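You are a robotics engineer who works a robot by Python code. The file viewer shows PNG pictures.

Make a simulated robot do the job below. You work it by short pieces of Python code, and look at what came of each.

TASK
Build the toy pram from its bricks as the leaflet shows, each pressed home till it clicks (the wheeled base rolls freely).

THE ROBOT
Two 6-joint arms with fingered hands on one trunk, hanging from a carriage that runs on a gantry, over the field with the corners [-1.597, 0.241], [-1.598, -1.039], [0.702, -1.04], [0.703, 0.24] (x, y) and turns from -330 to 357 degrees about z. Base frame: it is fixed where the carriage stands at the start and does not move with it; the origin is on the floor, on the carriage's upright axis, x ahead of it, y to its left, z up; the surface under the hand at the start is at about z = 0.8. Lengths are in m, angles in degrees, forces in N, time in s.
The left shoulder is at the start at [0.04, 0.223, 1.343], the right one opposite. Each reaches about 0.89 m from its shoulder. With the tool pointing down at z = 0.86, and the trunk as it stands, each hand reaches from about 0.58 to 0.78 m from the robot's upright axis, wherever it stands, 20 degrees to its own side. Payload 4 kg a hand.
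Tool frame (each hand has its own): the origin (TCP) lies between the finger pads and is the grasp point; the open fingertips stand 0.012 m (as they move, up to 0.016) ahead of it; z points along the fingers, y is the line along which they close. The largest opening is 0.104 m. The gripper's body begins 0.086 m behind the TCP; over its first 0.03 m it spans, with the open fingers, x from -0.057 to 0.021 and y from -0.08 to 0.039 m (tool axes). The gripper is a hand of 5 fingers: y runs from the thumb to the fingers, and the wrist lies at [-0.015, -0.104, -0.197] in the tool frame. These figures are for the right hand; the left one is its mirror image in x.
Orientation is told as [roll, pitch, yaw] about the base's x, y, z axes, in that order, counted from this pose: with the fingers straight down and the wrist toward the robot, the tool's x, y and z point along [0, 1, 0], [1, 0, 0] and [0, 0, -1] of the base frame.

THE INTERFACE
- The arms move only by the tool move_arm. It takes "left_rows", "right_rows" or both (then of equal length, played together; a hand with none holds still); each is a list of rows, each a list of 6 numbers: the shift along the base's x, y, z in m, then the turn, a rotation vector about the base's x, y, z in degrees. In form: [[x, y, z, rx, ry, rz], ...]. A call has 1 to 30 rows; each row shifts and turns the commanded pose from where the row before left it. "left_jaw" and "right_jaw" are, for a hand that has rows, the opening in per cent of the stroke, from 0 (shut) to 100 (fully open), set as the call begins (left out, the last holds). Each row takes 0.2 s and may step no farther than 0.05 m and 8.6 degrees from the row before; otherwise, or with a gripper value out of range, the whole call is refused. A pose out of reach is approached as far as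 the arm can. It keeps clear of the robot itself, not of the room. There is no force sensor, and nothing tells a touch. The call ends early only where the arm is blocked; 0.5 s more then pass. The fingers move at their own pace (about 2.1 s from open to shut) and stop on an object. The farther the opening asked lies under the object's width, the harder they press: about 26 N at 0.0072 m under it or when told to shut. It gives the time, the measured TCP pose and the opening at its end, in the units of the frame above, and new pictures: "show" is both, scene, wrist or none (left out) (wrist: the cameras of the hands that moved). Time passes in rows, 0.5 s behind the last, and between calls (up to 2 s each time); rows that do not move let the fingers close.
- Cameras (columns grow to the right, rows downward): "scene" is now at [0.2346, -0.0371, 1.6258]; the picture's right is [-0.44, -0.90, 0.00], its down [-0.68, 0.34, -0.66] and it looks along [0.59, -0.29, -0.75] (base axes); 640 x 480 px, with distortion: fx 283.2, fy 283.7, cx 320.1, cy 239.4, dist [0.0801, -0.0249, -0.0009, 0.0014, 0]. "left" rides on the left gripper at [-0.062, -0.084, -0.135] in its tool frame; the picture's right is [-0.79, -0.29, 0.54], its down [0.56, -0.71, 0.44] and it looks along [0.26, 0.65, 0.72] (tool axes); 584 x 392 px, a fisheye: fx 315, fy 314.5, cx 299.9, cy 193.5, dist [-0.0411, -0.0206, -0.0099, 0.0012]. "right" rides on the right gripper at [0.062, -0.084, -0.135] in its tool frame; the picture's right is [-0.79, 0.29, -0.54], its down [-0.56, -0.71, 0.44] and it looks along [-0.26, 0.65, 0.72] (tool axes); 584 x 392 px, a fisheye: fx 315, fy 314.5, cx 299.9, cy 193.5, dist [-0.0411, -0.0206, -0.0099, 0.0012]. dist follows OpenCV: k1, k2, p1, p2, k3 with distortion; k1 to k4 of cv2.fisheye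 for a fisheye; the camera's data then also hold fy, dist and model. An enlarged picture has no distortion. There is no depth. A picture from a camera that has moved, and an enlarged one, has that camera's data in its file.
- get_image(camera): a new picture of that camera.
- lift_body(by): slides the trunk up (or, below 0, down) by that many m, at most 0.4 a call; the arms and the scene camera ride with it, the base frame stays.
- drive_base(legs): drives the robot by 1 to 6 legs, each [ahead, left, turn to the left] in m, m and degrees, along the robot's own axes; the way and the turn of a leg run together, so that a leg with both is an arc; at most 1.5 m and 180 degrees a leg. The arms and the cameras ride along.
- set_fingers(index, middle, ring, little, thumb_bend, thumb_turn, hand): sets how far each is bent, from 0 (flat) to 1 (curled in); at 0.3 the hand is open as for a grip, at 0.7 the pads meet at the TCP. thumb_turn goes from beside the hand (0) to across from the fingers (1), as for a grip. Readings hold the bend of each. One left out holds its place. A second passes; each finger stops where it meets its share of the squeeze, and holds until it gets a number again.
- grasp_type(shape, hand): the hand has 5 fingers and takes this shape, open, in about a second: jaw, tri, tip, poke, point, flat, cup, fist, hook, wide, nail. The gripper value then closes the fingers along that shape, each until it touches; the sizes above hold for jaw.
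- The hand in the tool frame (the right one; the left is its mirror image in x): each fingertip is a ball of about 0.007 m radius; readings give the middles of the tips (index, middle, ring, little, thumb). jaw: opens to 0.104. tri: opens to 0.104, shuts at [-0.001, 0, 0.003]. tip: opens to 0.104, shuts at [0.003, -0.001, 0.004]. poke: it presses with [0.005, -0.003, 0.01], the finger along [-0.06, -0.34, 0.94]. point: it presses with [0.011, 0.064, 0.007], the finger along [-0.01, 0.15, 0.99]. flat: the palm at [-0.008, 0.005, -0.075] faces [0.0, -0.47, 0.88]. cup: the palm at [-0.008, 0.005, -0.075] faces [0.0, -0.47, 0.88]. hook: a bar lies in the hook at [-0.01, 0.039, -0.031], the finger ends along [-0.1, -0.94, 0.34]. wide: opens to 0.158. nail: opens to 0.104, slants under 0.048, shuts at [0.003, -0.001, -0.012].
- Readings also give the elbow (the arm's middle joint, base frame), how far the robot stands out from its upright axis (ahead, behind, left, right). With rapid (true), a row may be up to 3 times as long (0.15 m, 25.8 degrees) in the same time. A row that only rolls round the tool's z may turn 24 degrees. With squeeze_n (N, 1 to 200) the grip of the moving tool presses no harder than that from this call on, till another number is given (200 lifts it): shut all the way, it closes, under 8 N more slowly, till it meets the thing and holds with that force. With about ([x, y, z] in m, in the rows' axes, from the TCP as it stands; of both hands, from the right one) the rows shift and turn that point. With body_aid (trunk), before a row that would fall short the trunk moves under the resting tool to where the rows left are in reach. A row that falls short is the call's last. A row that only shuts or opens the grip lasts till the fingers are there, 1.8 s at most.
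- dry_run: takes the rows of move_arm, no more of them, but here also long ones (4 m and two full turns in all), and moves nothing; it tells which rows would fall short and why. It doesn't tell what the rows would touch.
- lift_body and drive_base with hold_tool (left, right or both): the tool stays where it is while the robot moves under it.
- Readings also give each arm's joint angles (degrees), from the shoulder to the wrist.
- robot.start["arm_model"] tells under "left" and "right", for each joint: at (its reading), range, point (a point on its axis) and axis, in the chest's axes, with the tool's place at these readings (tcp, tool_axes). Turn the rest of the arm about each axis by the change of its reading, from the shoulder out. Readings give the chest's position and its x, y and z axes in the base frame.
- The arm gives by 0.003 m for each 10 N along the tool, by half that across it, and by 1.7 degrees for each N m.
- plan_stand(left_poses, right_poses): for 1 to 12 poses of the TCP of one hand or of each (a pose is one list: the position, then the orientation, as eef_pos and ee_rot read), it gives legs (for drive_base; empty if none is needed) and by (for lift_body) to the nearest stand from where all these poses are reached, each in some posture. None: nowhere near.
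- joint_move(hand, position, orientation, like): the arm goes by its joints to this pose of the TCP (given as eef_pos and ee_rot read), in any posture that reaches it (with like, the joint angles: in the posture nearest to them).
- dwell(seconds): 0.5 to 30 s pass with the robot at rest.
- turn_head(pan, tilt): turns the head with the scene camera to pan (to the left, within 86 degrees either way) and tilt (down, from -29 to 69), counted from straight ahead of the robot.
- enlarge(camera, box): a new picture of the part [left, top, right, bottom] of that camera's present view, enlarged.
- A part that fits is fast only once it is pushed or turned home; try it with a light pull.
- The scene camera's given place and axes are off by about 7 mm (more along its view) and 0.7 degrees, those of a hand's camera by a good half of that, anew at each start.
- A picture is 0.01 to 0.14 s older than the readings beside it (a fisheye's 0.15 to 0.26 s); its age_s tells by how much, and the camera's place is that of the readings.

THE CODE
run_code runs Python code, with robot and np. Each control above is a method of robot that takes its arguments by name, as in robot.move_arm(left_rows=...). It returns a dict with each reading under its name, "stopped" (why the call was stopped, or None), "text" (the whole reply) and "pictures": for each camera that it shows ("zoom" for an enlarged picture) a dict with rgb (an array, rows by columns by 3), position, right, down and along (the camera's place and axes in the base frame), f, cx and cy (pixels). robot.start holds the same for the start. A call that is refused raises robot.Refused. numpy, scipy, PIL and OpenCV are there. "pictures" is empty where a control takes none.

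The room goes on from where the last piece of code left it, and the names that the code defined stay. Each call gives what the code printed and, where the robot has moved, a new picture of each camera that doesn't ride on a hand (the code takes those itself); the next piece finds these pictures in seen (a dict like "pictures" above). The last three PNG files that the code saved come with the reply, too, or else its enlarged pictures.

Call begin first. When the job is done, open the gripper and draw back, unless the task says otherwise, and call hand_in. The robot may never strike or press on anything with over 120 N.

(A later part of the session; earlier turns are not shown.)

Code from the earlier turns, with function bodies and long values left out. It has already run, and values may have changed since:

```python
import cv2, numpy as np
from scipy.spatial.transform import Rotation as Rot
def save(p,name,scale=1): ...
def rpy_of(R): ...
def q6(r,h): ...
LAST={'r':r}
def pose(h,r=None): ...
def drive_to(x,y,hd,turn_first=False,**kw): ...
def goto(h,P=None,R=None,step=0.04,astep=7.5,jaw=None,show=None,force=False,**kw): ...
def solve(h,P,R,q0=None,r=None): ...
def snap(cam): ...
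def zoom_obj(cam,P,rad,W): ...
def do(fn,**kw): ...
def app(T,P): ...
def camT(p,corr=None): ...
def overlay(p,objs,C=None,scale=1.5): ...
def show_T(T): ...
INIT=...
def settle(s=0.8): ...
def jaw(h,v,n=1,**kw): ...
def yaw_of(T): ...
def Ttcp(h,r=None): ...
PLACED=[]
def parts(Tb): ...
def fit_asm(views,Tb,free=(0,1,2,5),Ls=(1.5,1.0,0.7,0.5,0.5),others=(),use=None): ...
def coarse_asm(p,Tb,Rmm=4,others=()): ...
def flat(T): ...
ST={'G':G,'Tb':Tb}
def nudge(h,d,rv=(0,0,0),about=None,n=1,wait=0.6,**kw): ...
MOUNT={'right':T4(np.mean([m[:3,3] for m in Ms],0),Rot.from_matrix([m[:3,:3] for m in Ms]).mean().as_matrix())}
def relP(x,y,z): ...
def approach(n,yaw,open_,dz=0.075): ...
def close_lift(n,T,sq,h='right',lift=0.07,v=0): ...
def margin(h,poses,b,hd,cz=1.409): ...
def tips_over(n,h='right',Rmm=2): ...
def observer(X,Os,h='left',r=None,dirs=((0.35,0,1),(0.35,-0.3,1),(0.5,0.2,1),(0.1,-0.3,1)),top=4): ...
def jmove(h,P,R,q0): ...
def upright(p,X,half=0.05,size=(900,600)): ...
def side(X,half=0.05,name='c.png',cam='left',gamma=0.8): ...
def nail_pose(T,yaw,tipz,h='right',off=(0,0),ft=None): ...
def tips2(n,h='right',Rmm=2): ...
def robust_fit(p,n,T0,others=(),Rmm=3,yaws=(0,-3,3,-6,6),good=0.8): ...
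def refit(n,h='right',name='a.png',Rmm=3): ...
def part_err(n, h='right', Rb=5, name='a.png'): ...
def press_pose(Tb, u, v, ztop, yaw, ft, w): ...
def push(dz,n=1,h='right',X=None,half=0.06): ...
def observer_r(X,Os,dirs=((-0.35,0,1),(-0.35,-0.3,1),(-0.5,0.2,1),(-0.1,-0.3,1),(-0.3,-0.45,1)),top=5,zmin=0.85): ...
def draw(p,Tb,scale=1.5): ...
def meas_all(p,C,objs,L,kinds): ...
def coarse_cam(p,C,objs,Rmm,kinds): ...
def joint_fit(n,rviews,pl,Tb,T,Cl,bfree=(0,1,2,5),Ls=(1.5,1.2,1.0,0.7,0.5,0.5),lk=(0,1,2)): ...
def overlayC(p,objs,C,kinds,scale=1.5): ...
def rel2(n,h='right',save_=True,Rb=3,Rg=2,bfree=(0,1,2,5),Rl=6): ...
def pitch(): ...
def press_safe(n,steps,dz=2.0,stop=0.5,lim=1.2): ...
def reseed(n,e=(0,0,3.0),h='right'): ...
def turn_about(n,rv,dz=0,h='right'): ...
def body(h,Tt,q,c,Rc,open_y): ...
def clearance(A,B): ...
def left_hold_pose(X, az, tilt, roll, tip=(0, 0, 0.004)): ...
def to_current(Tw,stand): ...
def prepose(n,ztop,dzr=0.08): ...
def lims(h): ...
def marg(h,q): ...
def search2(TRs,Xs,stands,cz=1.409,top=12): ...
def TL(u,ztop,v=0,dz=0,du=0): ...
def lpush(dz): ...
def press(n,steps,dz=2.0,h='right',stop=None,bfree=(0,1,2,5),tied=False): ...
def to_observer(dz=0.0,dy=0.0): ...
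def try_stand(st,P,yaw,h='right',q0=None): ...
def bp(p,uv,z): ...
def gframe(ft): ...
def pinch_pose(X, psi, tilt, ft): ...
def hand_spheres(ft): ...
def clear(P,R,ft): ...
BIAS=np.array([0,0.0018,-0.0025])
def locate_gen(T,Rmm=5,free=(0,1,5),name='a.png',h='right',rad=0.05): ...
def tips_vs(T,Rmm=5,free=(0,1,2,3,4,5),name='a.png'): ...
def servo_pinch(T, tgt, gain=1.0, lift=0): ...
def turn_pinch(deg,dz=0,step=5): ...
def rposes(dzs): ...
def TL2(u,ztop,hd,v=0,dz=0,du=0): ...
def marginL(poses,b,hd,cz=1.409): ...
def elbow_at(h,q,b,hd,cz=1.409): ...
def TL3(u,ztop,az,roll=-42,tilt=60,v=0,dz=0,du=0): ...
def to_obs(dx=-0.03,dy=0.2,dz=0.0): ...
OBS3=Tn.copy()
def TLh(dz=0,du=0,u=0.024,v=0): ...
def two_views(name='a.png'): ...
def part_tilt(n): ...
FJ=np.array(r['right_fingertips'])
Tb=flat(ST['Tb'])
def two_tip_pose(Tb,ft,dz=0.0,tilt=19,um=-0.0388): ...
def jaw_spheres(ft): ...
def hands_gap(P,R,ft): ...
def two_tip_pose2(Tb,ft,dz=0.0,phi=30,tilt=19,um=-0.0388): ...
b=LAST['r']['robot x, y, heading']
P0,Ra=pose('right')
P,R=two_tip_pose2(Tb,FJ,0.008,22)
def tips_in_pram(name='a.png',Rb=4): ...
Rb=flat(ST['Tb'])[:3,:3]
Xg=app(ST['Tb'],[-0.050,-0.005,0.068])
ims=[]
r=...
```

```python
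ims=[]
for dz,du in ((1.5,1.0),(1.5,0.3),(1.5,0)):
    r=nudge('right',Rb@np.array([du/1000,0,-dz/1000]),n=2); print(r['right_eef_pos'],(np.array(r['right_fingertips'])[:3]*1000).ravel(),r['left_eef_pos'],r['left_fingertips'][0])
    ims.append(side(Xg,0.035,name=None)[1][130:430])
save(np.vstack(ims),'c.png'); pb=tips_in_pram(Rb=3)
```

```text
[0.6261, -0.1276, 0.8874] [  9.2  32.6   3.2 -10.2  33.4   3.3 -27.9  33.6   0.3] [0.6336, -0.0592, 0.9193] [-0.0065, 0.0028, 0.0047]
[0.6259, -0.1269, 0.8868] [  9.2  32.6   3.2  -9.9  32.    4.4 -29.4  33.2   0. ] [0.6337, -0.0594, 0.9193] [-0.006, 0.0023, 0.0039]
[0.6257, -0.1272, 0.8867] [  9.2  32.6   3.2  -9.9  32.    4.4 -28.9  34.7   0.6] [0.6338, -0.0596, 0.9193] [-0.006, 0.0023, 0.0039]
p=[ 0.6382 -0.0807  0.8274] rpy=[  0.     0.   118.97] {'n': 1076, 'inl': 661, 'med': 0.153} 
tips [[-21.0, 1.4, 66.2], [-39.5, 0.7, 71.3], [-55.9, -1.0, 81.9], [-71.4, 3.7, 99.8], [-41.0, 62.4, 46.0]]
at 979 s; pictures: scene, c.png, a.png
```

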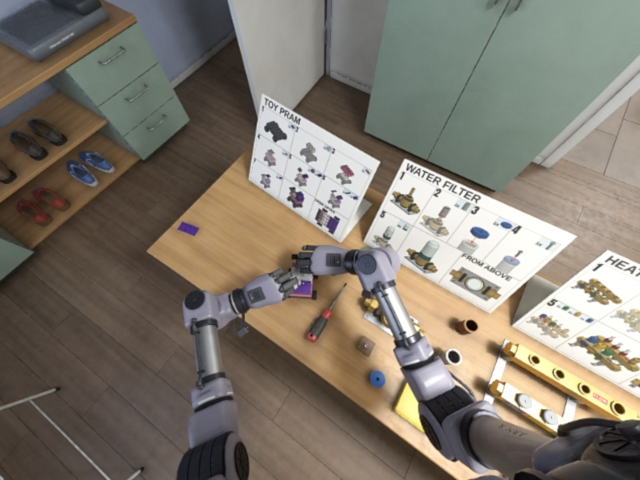

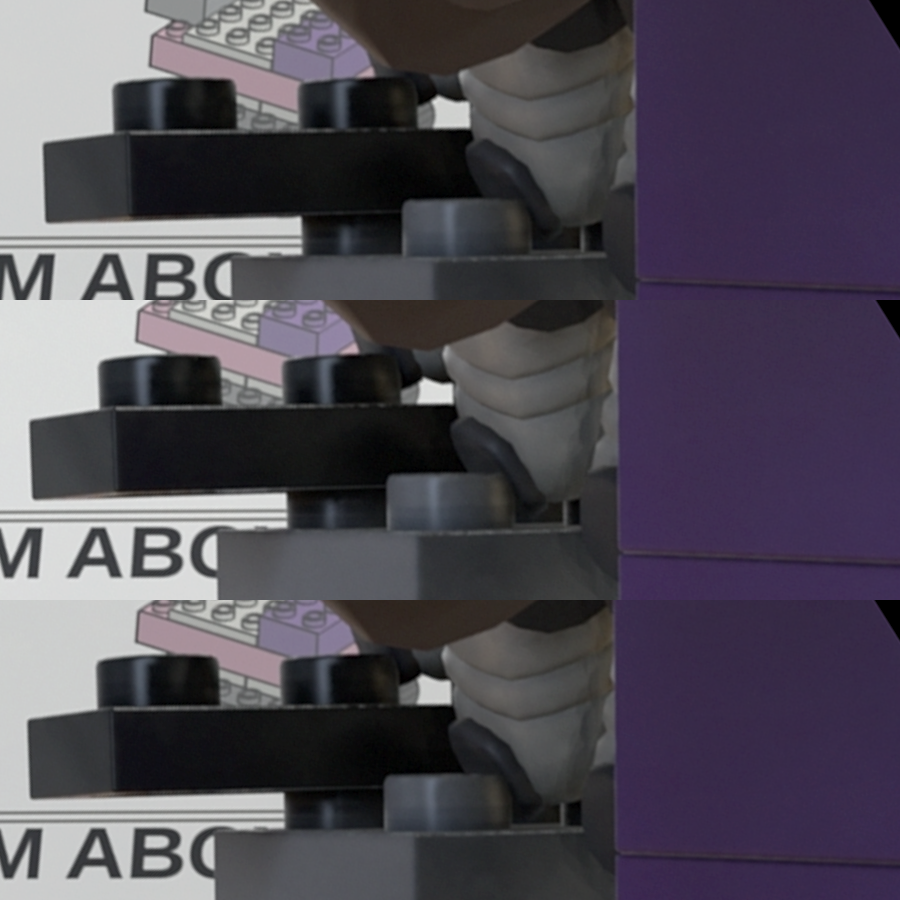

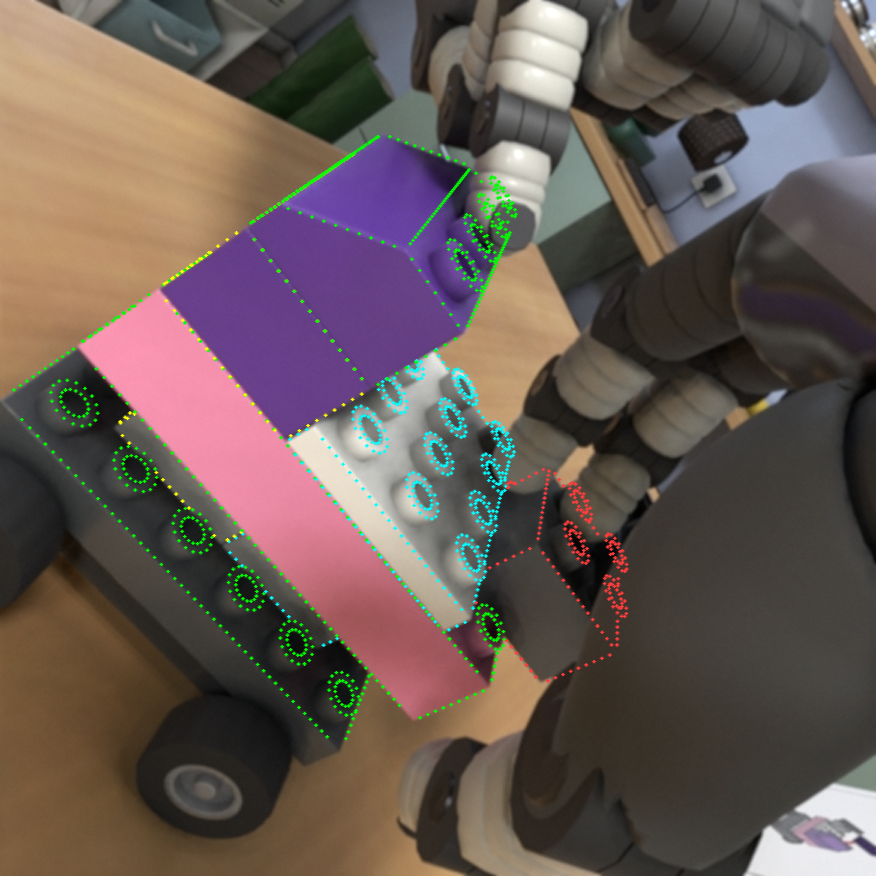

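```python
ims=[]
def rock(deg,du=0,dz=0):
    ab=pose('right')[1]@np.array(LAST['r']['right_fingertips'])[2]
    r=nudge('right',Rb@np.array([du/1000,0,-dz/1000]),Rb@np.array([0,-deg,0]),about=ab,n=2)
    print(r['right_eef_pos'],r['right_ee_rot'],(np.array(r['right_fingertips'])[:3]*1000).ravel()); ims.append(side(Xg,0.035,name=None)[1][130:430])
rock(3,0.7); rock(3,0.7); rock(2.5,0.3)
save(np.vstack(ims),'c.png'); pb=tips_in_pram(Rb=3)
```

```text
[0.6258, -0.1257, 0.8873] [-17.6, -20.7, 37.9] [  9.2  32.6   3.2  -9.9  32.    4.4 -28.9  34.7   0.6]
[0.6256, -0.124, 0.8866] [-14.4, -21.2, 36.7] [  9.2  32.6   3.2  -9.9  32.    4.4 -29.   32.6   1. ]
[0.6241, -0.1229, 0.889] [-11.8, -21.4, 35.9] [  9.2  32.6   3.2  -9.9  32.    4.4 -28.9  33.    0.1]
p=[ 0.6385 -0.0788  0.8284] rpy=[  0.     0.   119.17] {'n': 1052, 'inl': 614, 'med': 0.162} 
tips [[-19.1, 1.3, 69.0], [-38.1, 0.7, 71.3], [-55.9, 0.6, 79.3], [-73.8, 3.5, 95.0], [-36.1, 62.4, 46.4]]
at 984 s; pictures: scene, c.png, a.png
```

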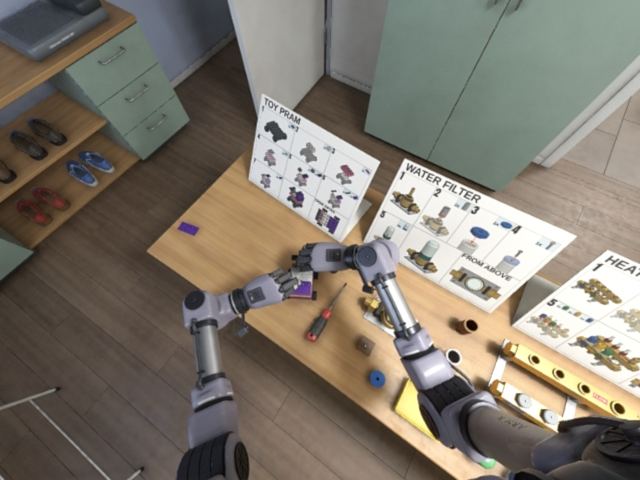

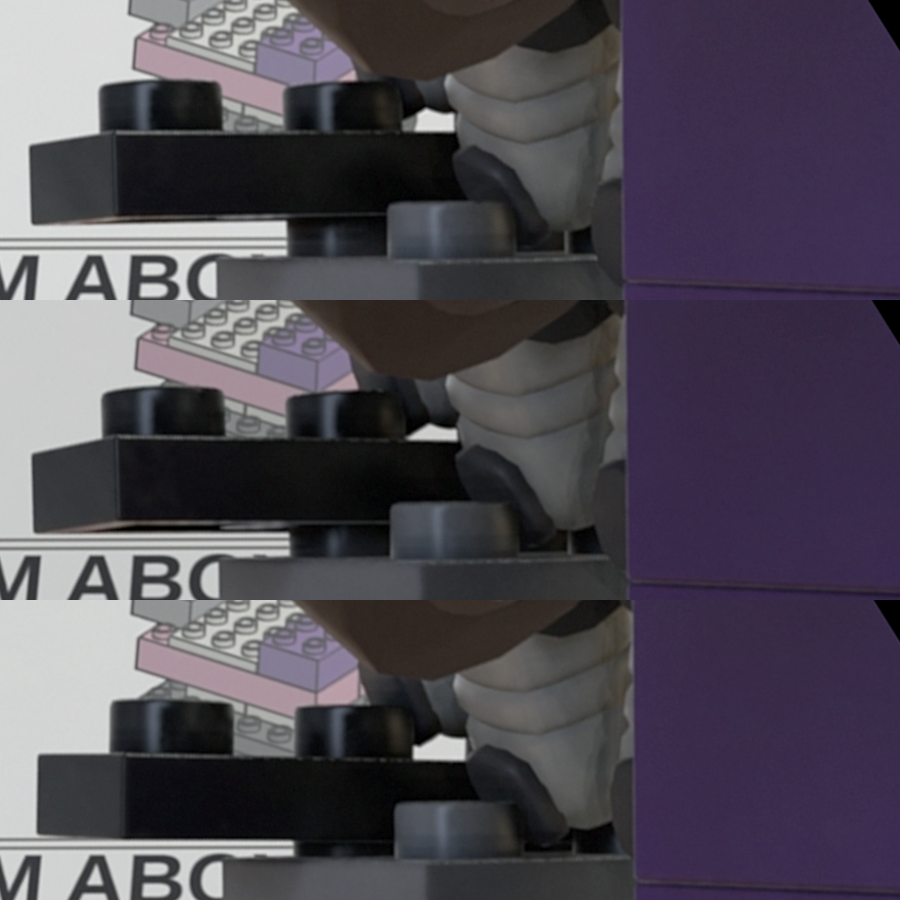

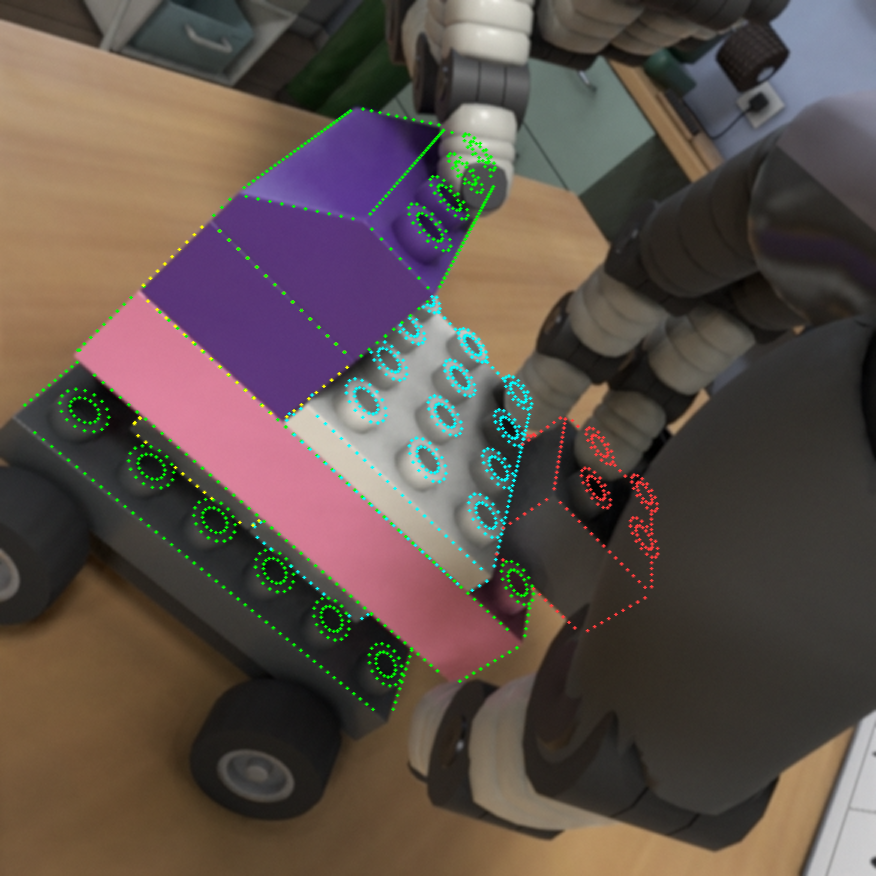

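```python
ims=[]
nudge('right',Rb@np.array([0,-0.0006,0]),wait=0)
rock(2.5,0.2,0.3); rock(2.5,0.0,0.5); rock(1.5,0.0,0.5)
save(np.vstack(ims),'c.png'); pb=tips_in_pram(Rb=3)
```

```text
[0.6242, -0.121, 0.8881] [-8.9, -21.6, 34.5] [  9.2  32.6   3.2  -9.9  32.    4.4 -29.2  33.4   0.1]
[0.6241, -0.1209, 0.8886] [-6.5, -21.9, 33.8] [  9.2  32.6   3.2 -10.1  33.1   4.2 -29.2  33.4   0.1]
[0.6233, -0.1211, 0.8904] [-5.2, -22.0, 33.5] [  9.2  32.6   3.2  -9.9  33.1   4.6 -28.9  33.   -0.8]
p=[ 0.6372 -0.0793  0.8285] rpy=[  0.     0.   119.45] {'n': 1039, 'inl': 633, 'med': 0.163} 
tips [[-18.3, 1.5, 72.0], [-37.4, -0.2, 72.5], [-56.0, 1.3, 79.0], [-75.5, 3.9, 91.8], [-32.4, 62.7, 47.7]]
at 989 s; pictures: scene, c.png, a.png
```

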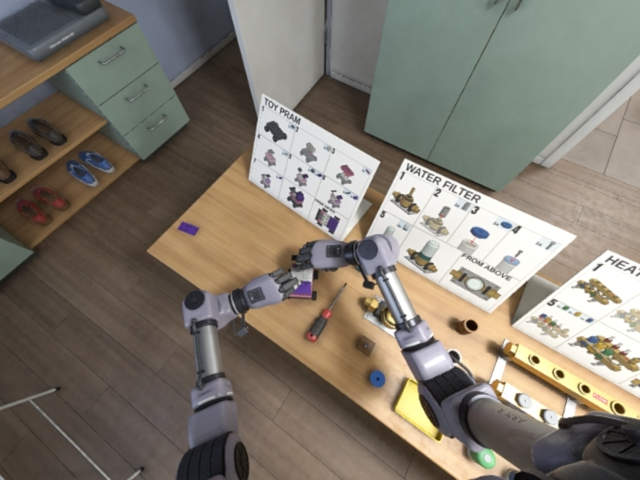

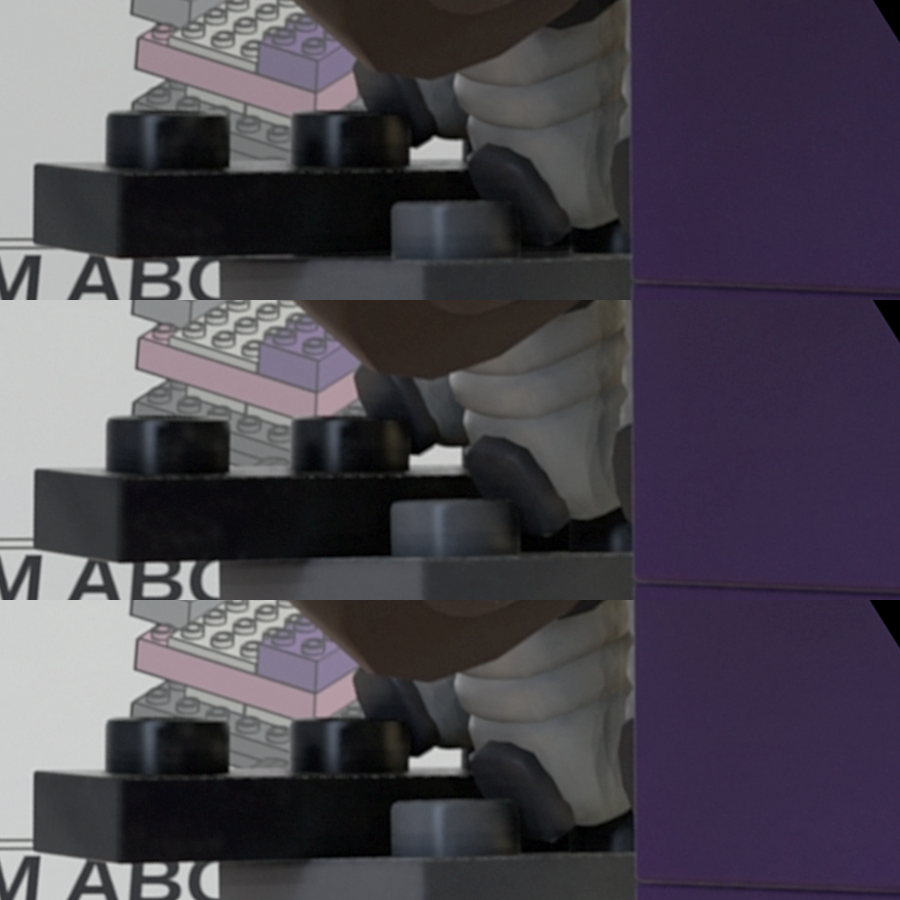

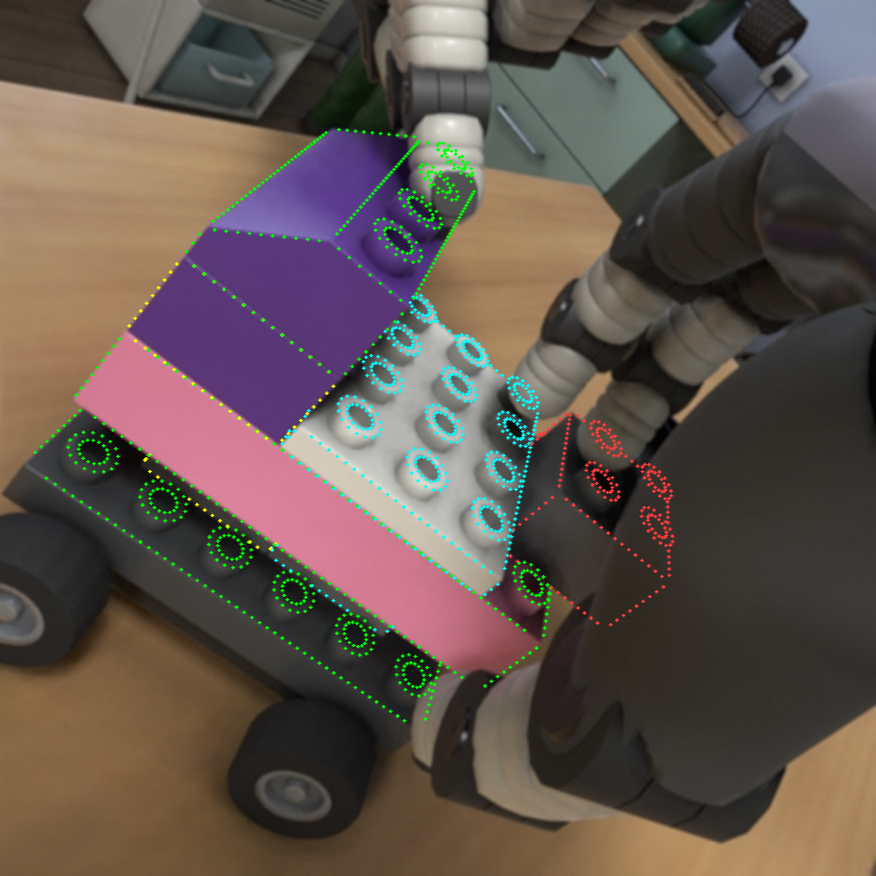

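```python
ims=[]
rock(-4,-0.3,0.8); rock(-4,-0.3,0.0)
nudge('right',[0,0,0.009],n=3); ims.append(side(Xg,0.035,name=None)[1][130:430])
goto('right',pose('right')[0]+[0,0,0.03],step=0.01); settle(0.5)
save(np.vstack(ims),'c.png'); side(app(ST['Tb'],[-0.05,-0.005,0.06]),0.04,name='b.png')
PLACED.append('black'); pb=tips_in_pram(Rb=4)
```

```text
[0.625, -0.122, 0.8868] [-9.1, -22.2, 34.6] [  9.2  32.6   3.2  -9.3  33.5   4.  -28.9  33.   -0.8]
[0.6245, -0.1246, 0.8875] [-13.3, -21.3, 36.4] [  9.2  32.6   3.2  -9.1  33.4   4.5 -28.9  34.5  -0.3]
p=[ 0.6395 -0.0801  0.8291] rpy=[  0.     0.   119.32] {'n': 1189, 'inl': 691, 'med': 0.166} 
tips [[-17.3, 1.3, 102.2], [-36.5, -0.0, 105.7], [-54.4, 1.0, 113.8], [-71.5, 3.4, 129.3], [-34.6, 62.7, 80.4]]
at 996 s; pictures: scene, c.png, b.png, a.png
```

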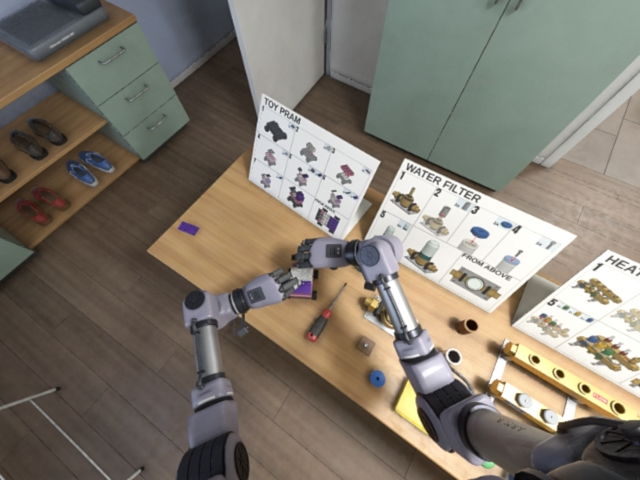

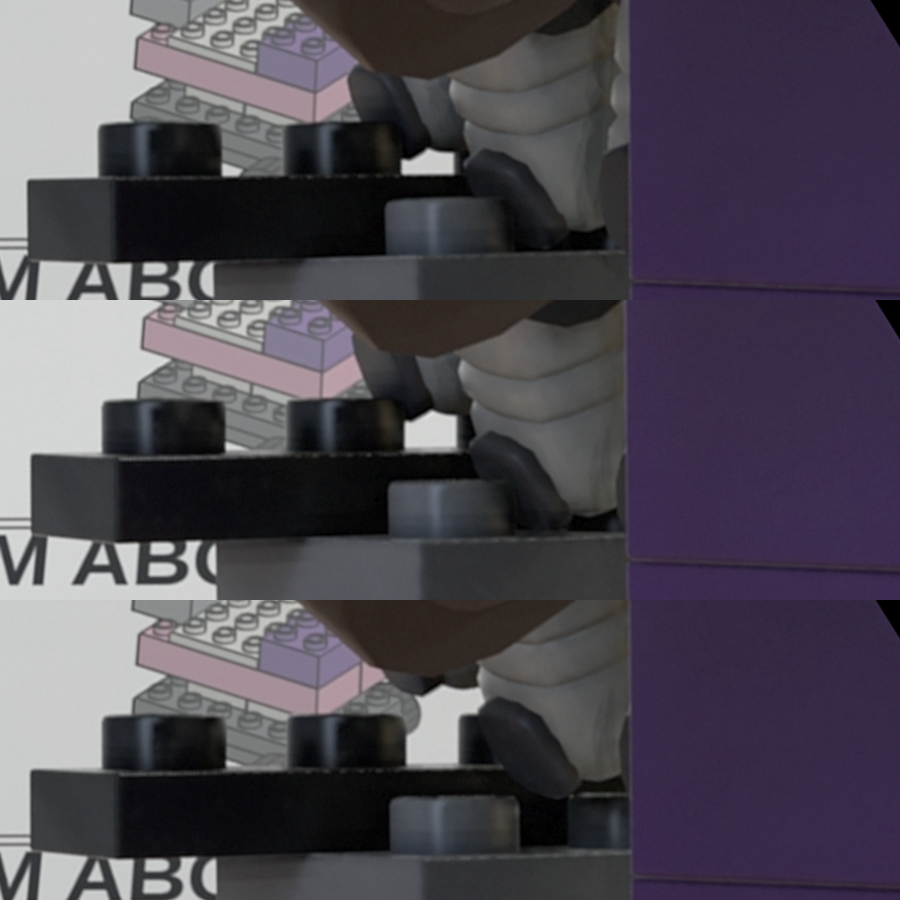

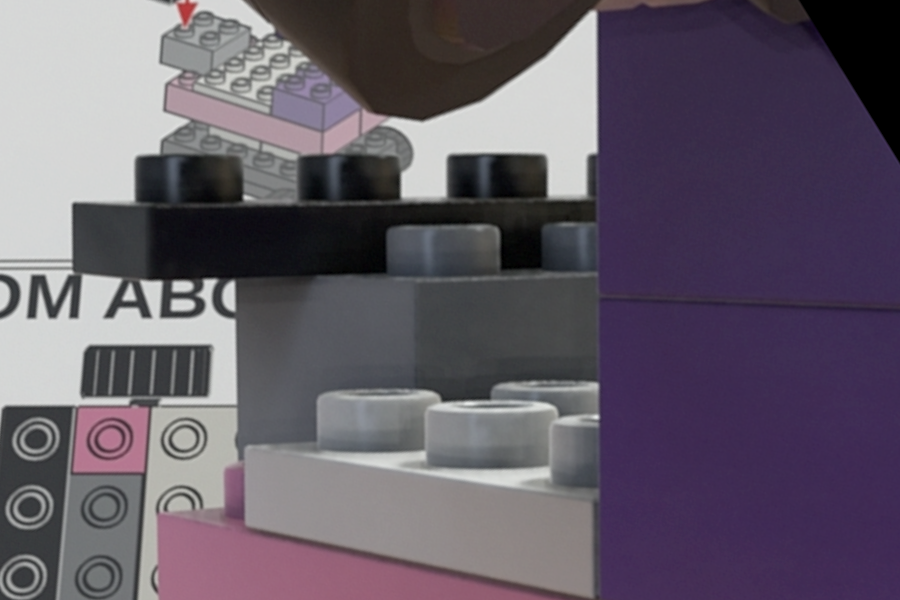

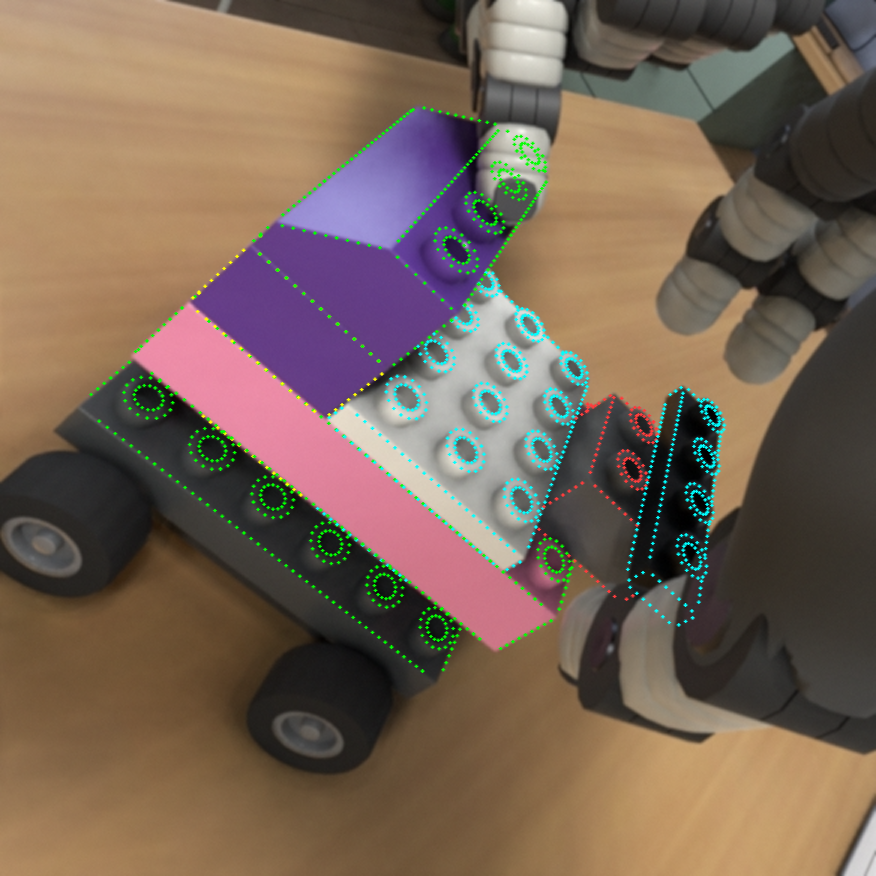

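```python
nudge('left',[0,0,0.012],n=4,wait=0); T=TLh(0.05,0.04); goto('left',T[:3,3],T[:3,:3],step=0.015)
goto('left',OBS3[:3,3]+[0,0,0.03],OBS3[:3,:3],step=0.03); goto('left',OBS3[:3,3]+[0,0,-0.01],OBS3[:3,:3]); 
P,R=pose('right'); goto('right',P+[0.0,-0.03,0.03],R); settle()
pb=tips_in_pram(Rb=12,name=None)
Xr=app(ST['Tb'],[-0.05,0,0.055])
a=side(Xr,0.04,name=None)[1]; b=side(Xr,0.04,name=None,cam='right')[1]; save(np.vstack([a[50:550],b[50:550]]),'c.png')
side(app(ST['Tb'],[-0.008,0,0.04]),0.09,name='b.png')
```

```text
p=[ 0.6393 -0.0781  0.8274] rpy=[  0.     0.   119.46] {'n': 1455, 'inl': 927, 'med': 0.137} 
tips [[-44.0, 15.4, 131.4], [-63.2, 14.1, 134.9], [-81.1, 15.1, 142.9], [-98.2, 17.5, 158.4], [-61.1, 76.8, 109.7]]
at 1003 s; pictures: scene, c.png, b.png
```

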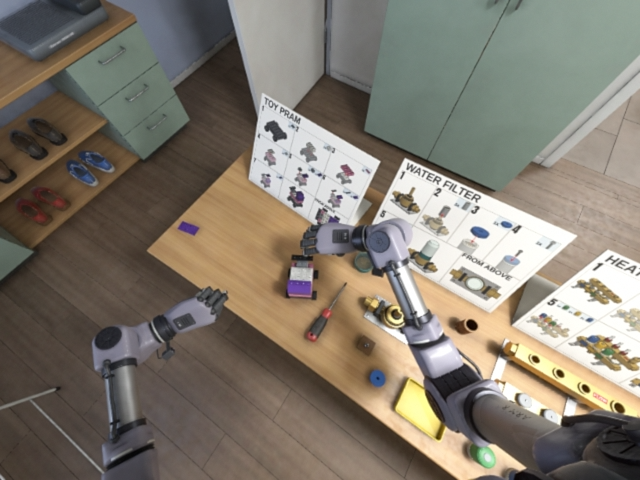

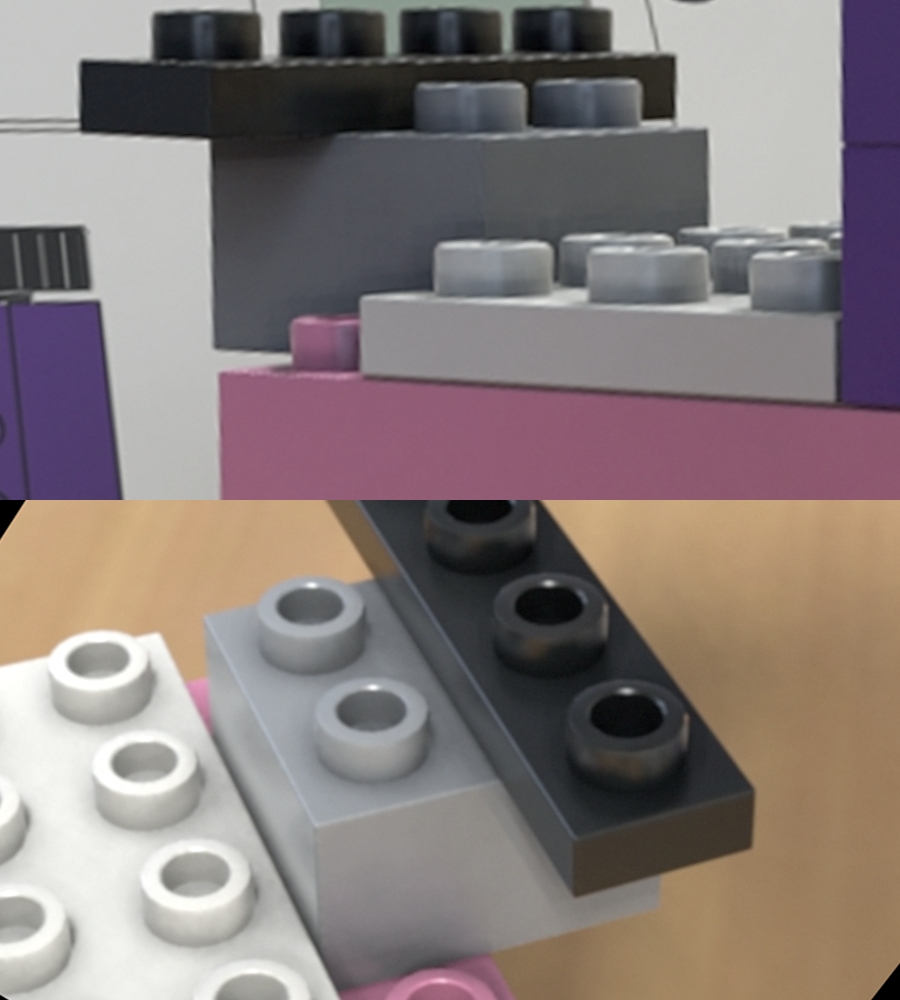

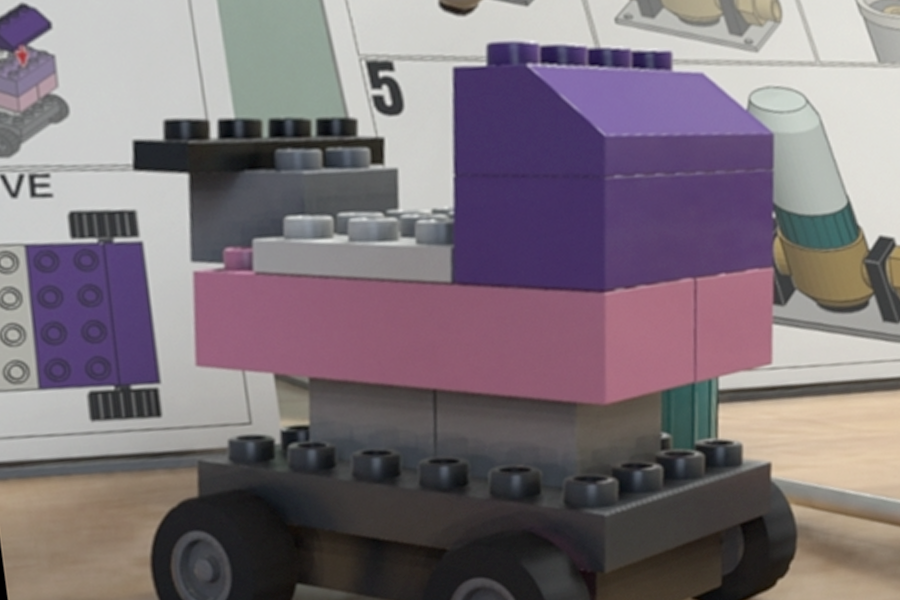

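```python
goto('right',relP(0.5,-0.24,1.0),[0,0,-20])
r=drive_to(0.56,0.230,12,turn_first=True); print(r['robot x, y, heading'],r['stopped'],pose('right')[0])
do('grasp_type',shape='nail',hand='right'); jaw('right',42,1,squeeze_n=5)
Pp=INIT['pplate'][:3,3]; print(solve('right',Pp+[0,0,-0.007],[0,0,-87])[:2])
goto('right',Pp+[0,0,0.13],[0,0,-87]); T=approach('pplate',-87,42,dz=0.055)
print(q6(LAST['r'],'right'),LAST['r']['right_grip_width'],np.array(LAST['r']['right_fingertips'])[[0,4]]*1000)
```

```text
[0.563, 0.2293, 12.1] None [1.1001 0.0973 1.0014]
(array([ 13.5274,  -2.1862,  58.4481, -38.9879, -81.6946, 108.9858]), np.float64(2.436768059454428e-06))
pplate p=[ 1.0762 -0.0323  0.8029] rpy=[ 0.    0.   10.97] {'n': 392, 'nvis': 403, 'inl': 388, 'med': 0.04933592808777491}
[  9.5  -3.   75.6 -39.3 -92.1 100.5] 0.0432 [[  8.9  28.  -11.7]
 [  0.9 -29.1 -13.9]]
at 1016 s; pictures: scene, a.png
```

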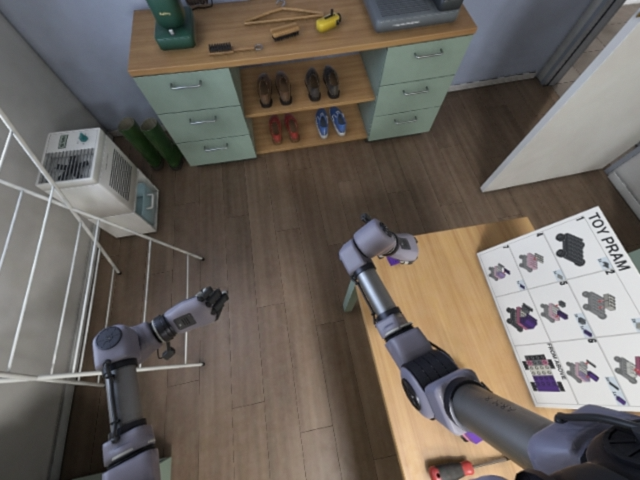

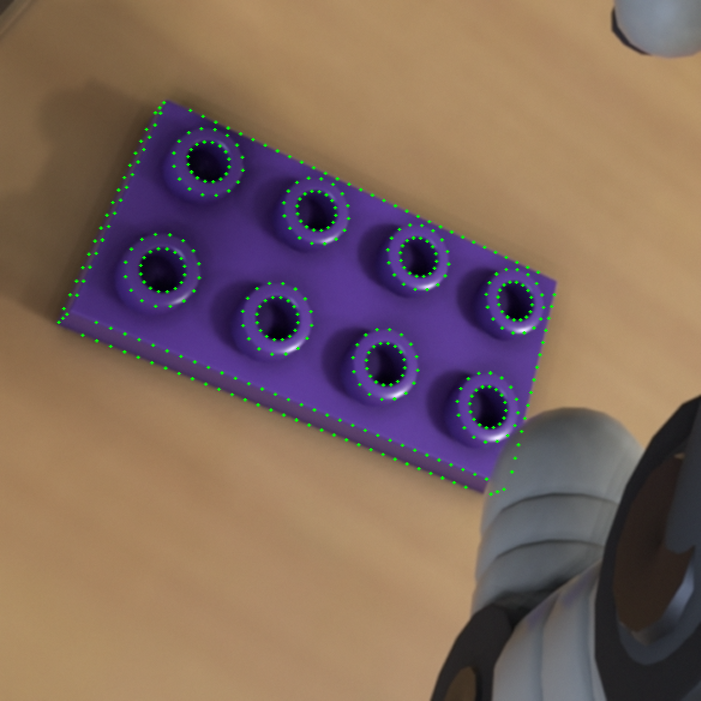

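```python
T=INIT['pplate']; yawg=yaw_of(T)-90-9
P,R=nail_pose(T,yawg,0.020); P=P-R@np.array([0,0.0018,0]); goto('right',P,R,step=0.015); settle()
T,loc=tips_over('pplate',Rmm=4); INIT['pplate']=T
def tips_pl(T):
    Tt=Ttcp('right'); Tt[:3,3]+=Tt[:3,:3]@np.array([0,0.0018,0]); q=app(np.linalg.inv(T)@Tt,np.array(LAST['r']['right_fingertips'])[[0,4]])*1000; print('tips in plate',q.round(1).tolist()); return q
q=tips_pl(T); m=q.mean(0)
nudge('right',T[:3,:3]@np.array([-m[0],-m[1],9.5-m[2]])/1000,n=3)
T,loc=tips_over('pplate',Rmm=3); INIT['pplate']=T; q=tips_pl(T)
for i in range(5):
    z0=pose('right')[0][2]; r=nudge('right',[0,0,-0.0015]); T,loc=tips_over('pplate'); INIT['pplate']=T; q=tips_pl(T)
    print('  moved',round((z0-pose('right')[0][2])*1000,2),np.array(r['right_fingertips'])[[0,4]].ravel()*1000)
    if loc[2]<-7.2 or pose('right')[0][2]<0.7942: break
```

```text
tcp in brick [-2.5  3.1  7.5] tips z [19.3 54.9 21.3] tcp z read 0.8103 278 297
tips in plate [[-0.8, -29.0, 19.3], [0.5, 28.7, 21.4]]
tcp in brick [-2.6  3.7 -2.7] tips z [ 9.1 44.7 11.2] tcp z read 0.8006 272 288
tips in plate [[0.3, -30.3, 10.1], [1.5, 27.4, 12.2]]
tcp in brick [-2.6  3.6 -4.7] tips z [ 7.1 42.7  9.1] tcp z read 0.7991 264 284
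tips in plate [[-0.0, -28.1, 7.7], [1.3, 29.6, 9.8]]
  moved 1.5 [  8.9  28.  -11.7   0.9 -29.1 -13.9]
tcp in brick [-2.5  3.7 -6.6] tips z [ 5.2 40.8  7.3] tcp z read 0.7973 267 281
tips in plate [[1.5, -27.6, 6.1], [2.7, 30.0, 8.2]]
  moved 1.8 [  8.9  28.  -11.7   0.9 -29.1 -13.9]
tcp in brick [-2.6  3.4 -7.9] tips z [ 3.9 39.4  5.9] tcp z read 0.7953 257 276
tips in plate [[-0.8, -29.4, 4.9], [0.4, 28.3, 6.9]]
  moved 2.0 [  8.9  28.  -11.7   0.9 -29.1 -13.9]
at 1023 s; pictures: scene, b.png
```

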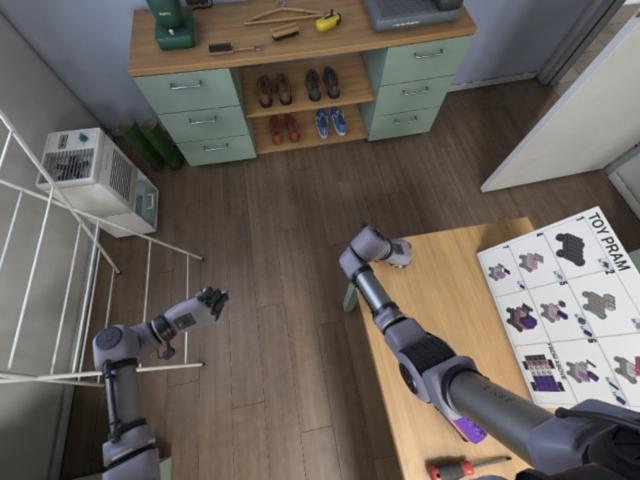

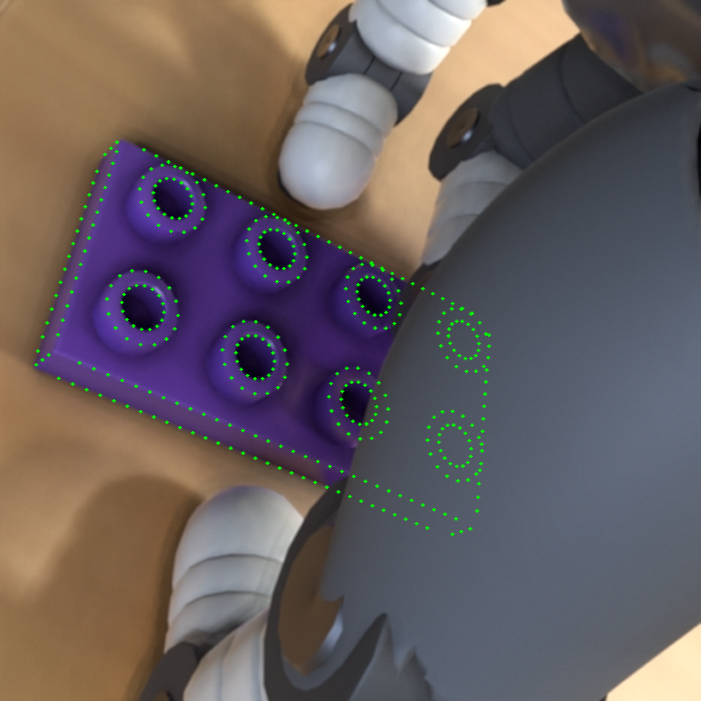

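```python
r=nudge('right',[0,0,-0.001]); T,loc=tips_over('pplate'); INIT['pplate']=T
close_lift('pplate',T,4,lift=0.025)
refit('pplate'); print(np.array(LAST['r']['right_fingertips'])[[0,4]]*1000)
Th=Ttcp('right')@MOUNT['right']@ST['Gc']; side(Th[:3,3],0.05)
```

```text
tcp in brick [-2.3  3.2 -8.1] tips z [ 4.4 39.3  5.7] tcp z read 0.7951 257 277
width 0.0286 nail [[  8.1  18.7 -11.9]
 [-10.2  -3.8 -53. ]
 [  0.1 -22.9 -13.7]]
width 0.0268
inhand pplate world p=[ 1.0726 -0.0312  0.8248] rpy=[-6.87 -1.04 11.1 ] tool [ 3.5  1.2 -6.8] {'n': 264, 'nvis': 400, 'inl': 249, 'med': 0.04495924143336076}
world p=[ 1.0726 -0.0312  0.8247] rpy=[-6.74 -1.06 11.12] in hand [ 2.   0.8 -6.2] [-6.6 -1.  99.4] {'n': 264, 'nvis': 400, 'inl': 251, 'med': 0.05214973470496894} 0.0268
[[  8.1  18.7 -11.9]
 [  0.9 -21.4 -13.2]]
at 1029 s; pictures: scene, b.png, a.png, c.png
```

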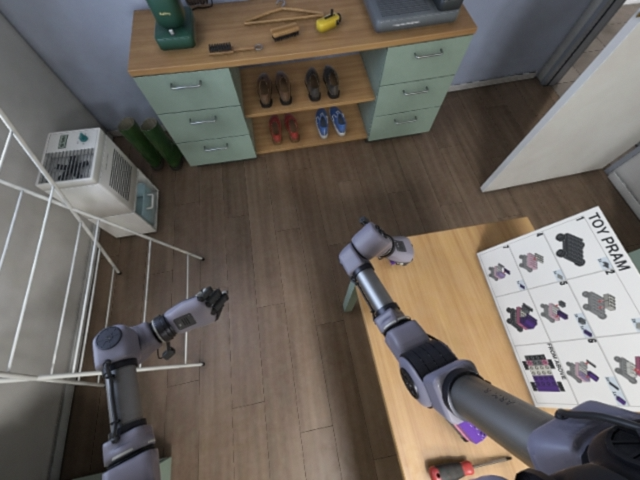

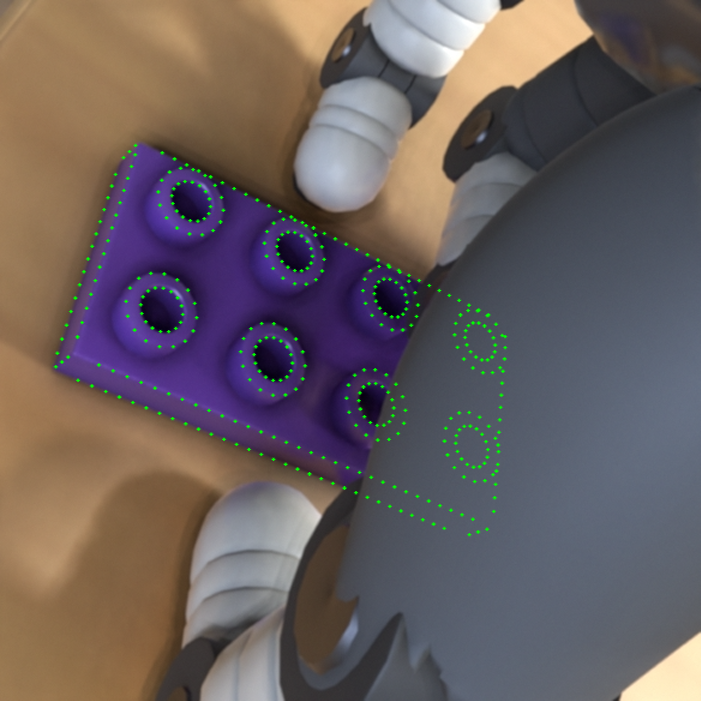

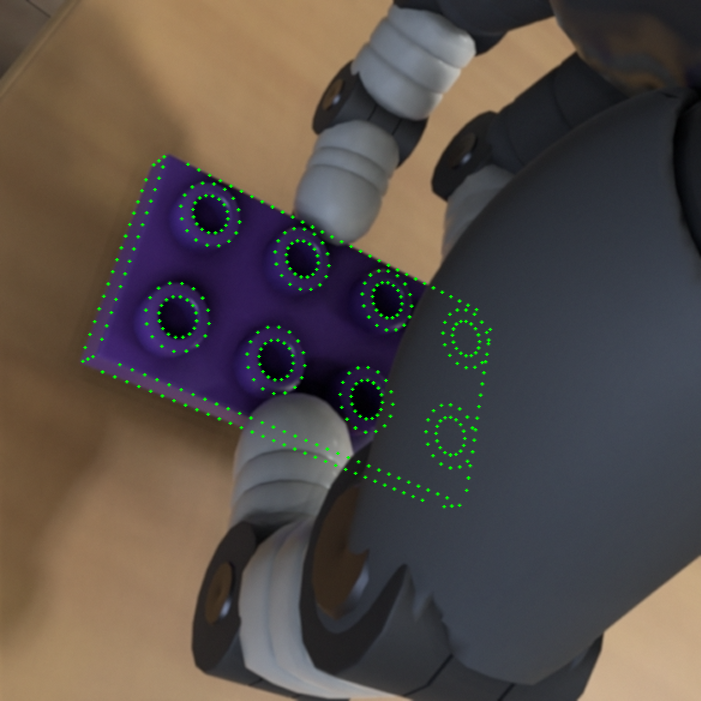

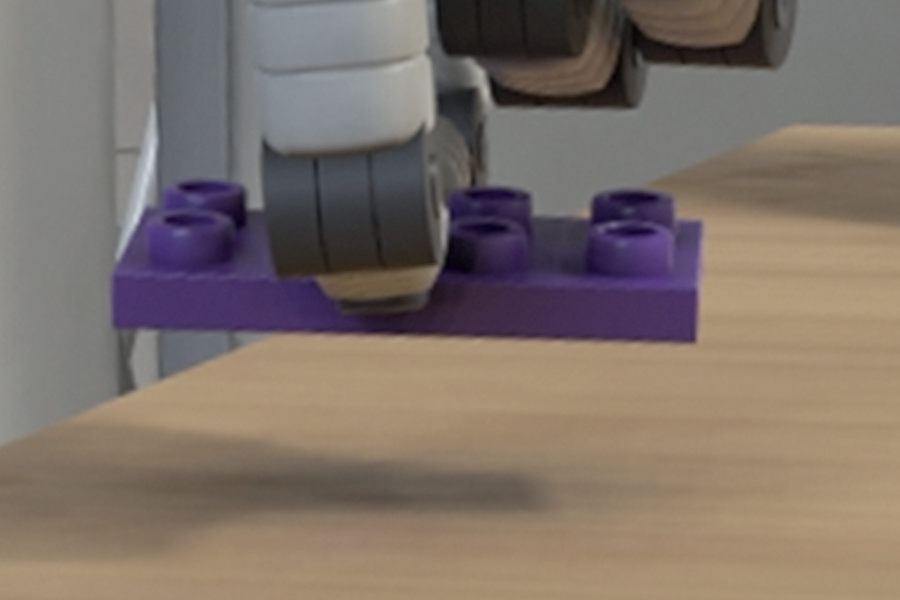

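```python
goto('right',pose('right')[0]+[-0.02,-0.02,-0.004],step=0.006)
r=drive_to(0.345,0.229,12.1); print(r['robot x, y, heading'],r['stopped'],pose('right')[0],r['right_grip_width'])
settle(0.5); refit('pplate',name=None); settle(3.0); refit('pplate'); print(np.array(LAST['r']['right_fingertips'])[[0,4]]*1000)
Th=Ttcp('right')@MOUNT['right']@ST['Gc']; side(Th[:3,3],0.05)
```

```text
[0.347, 0.2275, 12.0] None [ 0.8348 -0.0519  0.8132] 0.0268
world p=[ 0.8373 -0.0504  0.8209] rpy=[-6.68 -1.02 11.07] in hand [ 2.1  0.7 -6.2] [-6.6 -1.1 99.5] {'n': 262, 'nvis': 400, 'inl': 246, 'med': 0.04857839629806672} 0.0268
world p=[ 0.8373 -0.0504  0.8209] rpy=[-6.68 -1.07 11.11] in hand [ 2.1  0.7 -6.2] [-6.6 -1.1 99.5] {'n': 260, 'nvis': 400, 'inl': 241, 'med': 0.04739219512386446} 0.0268
[[  8.1  18.7 -11.9]
 [  0.9 -21.4 -13.2]]
at 1036 s; pictures: scene, a.png, c.png
```

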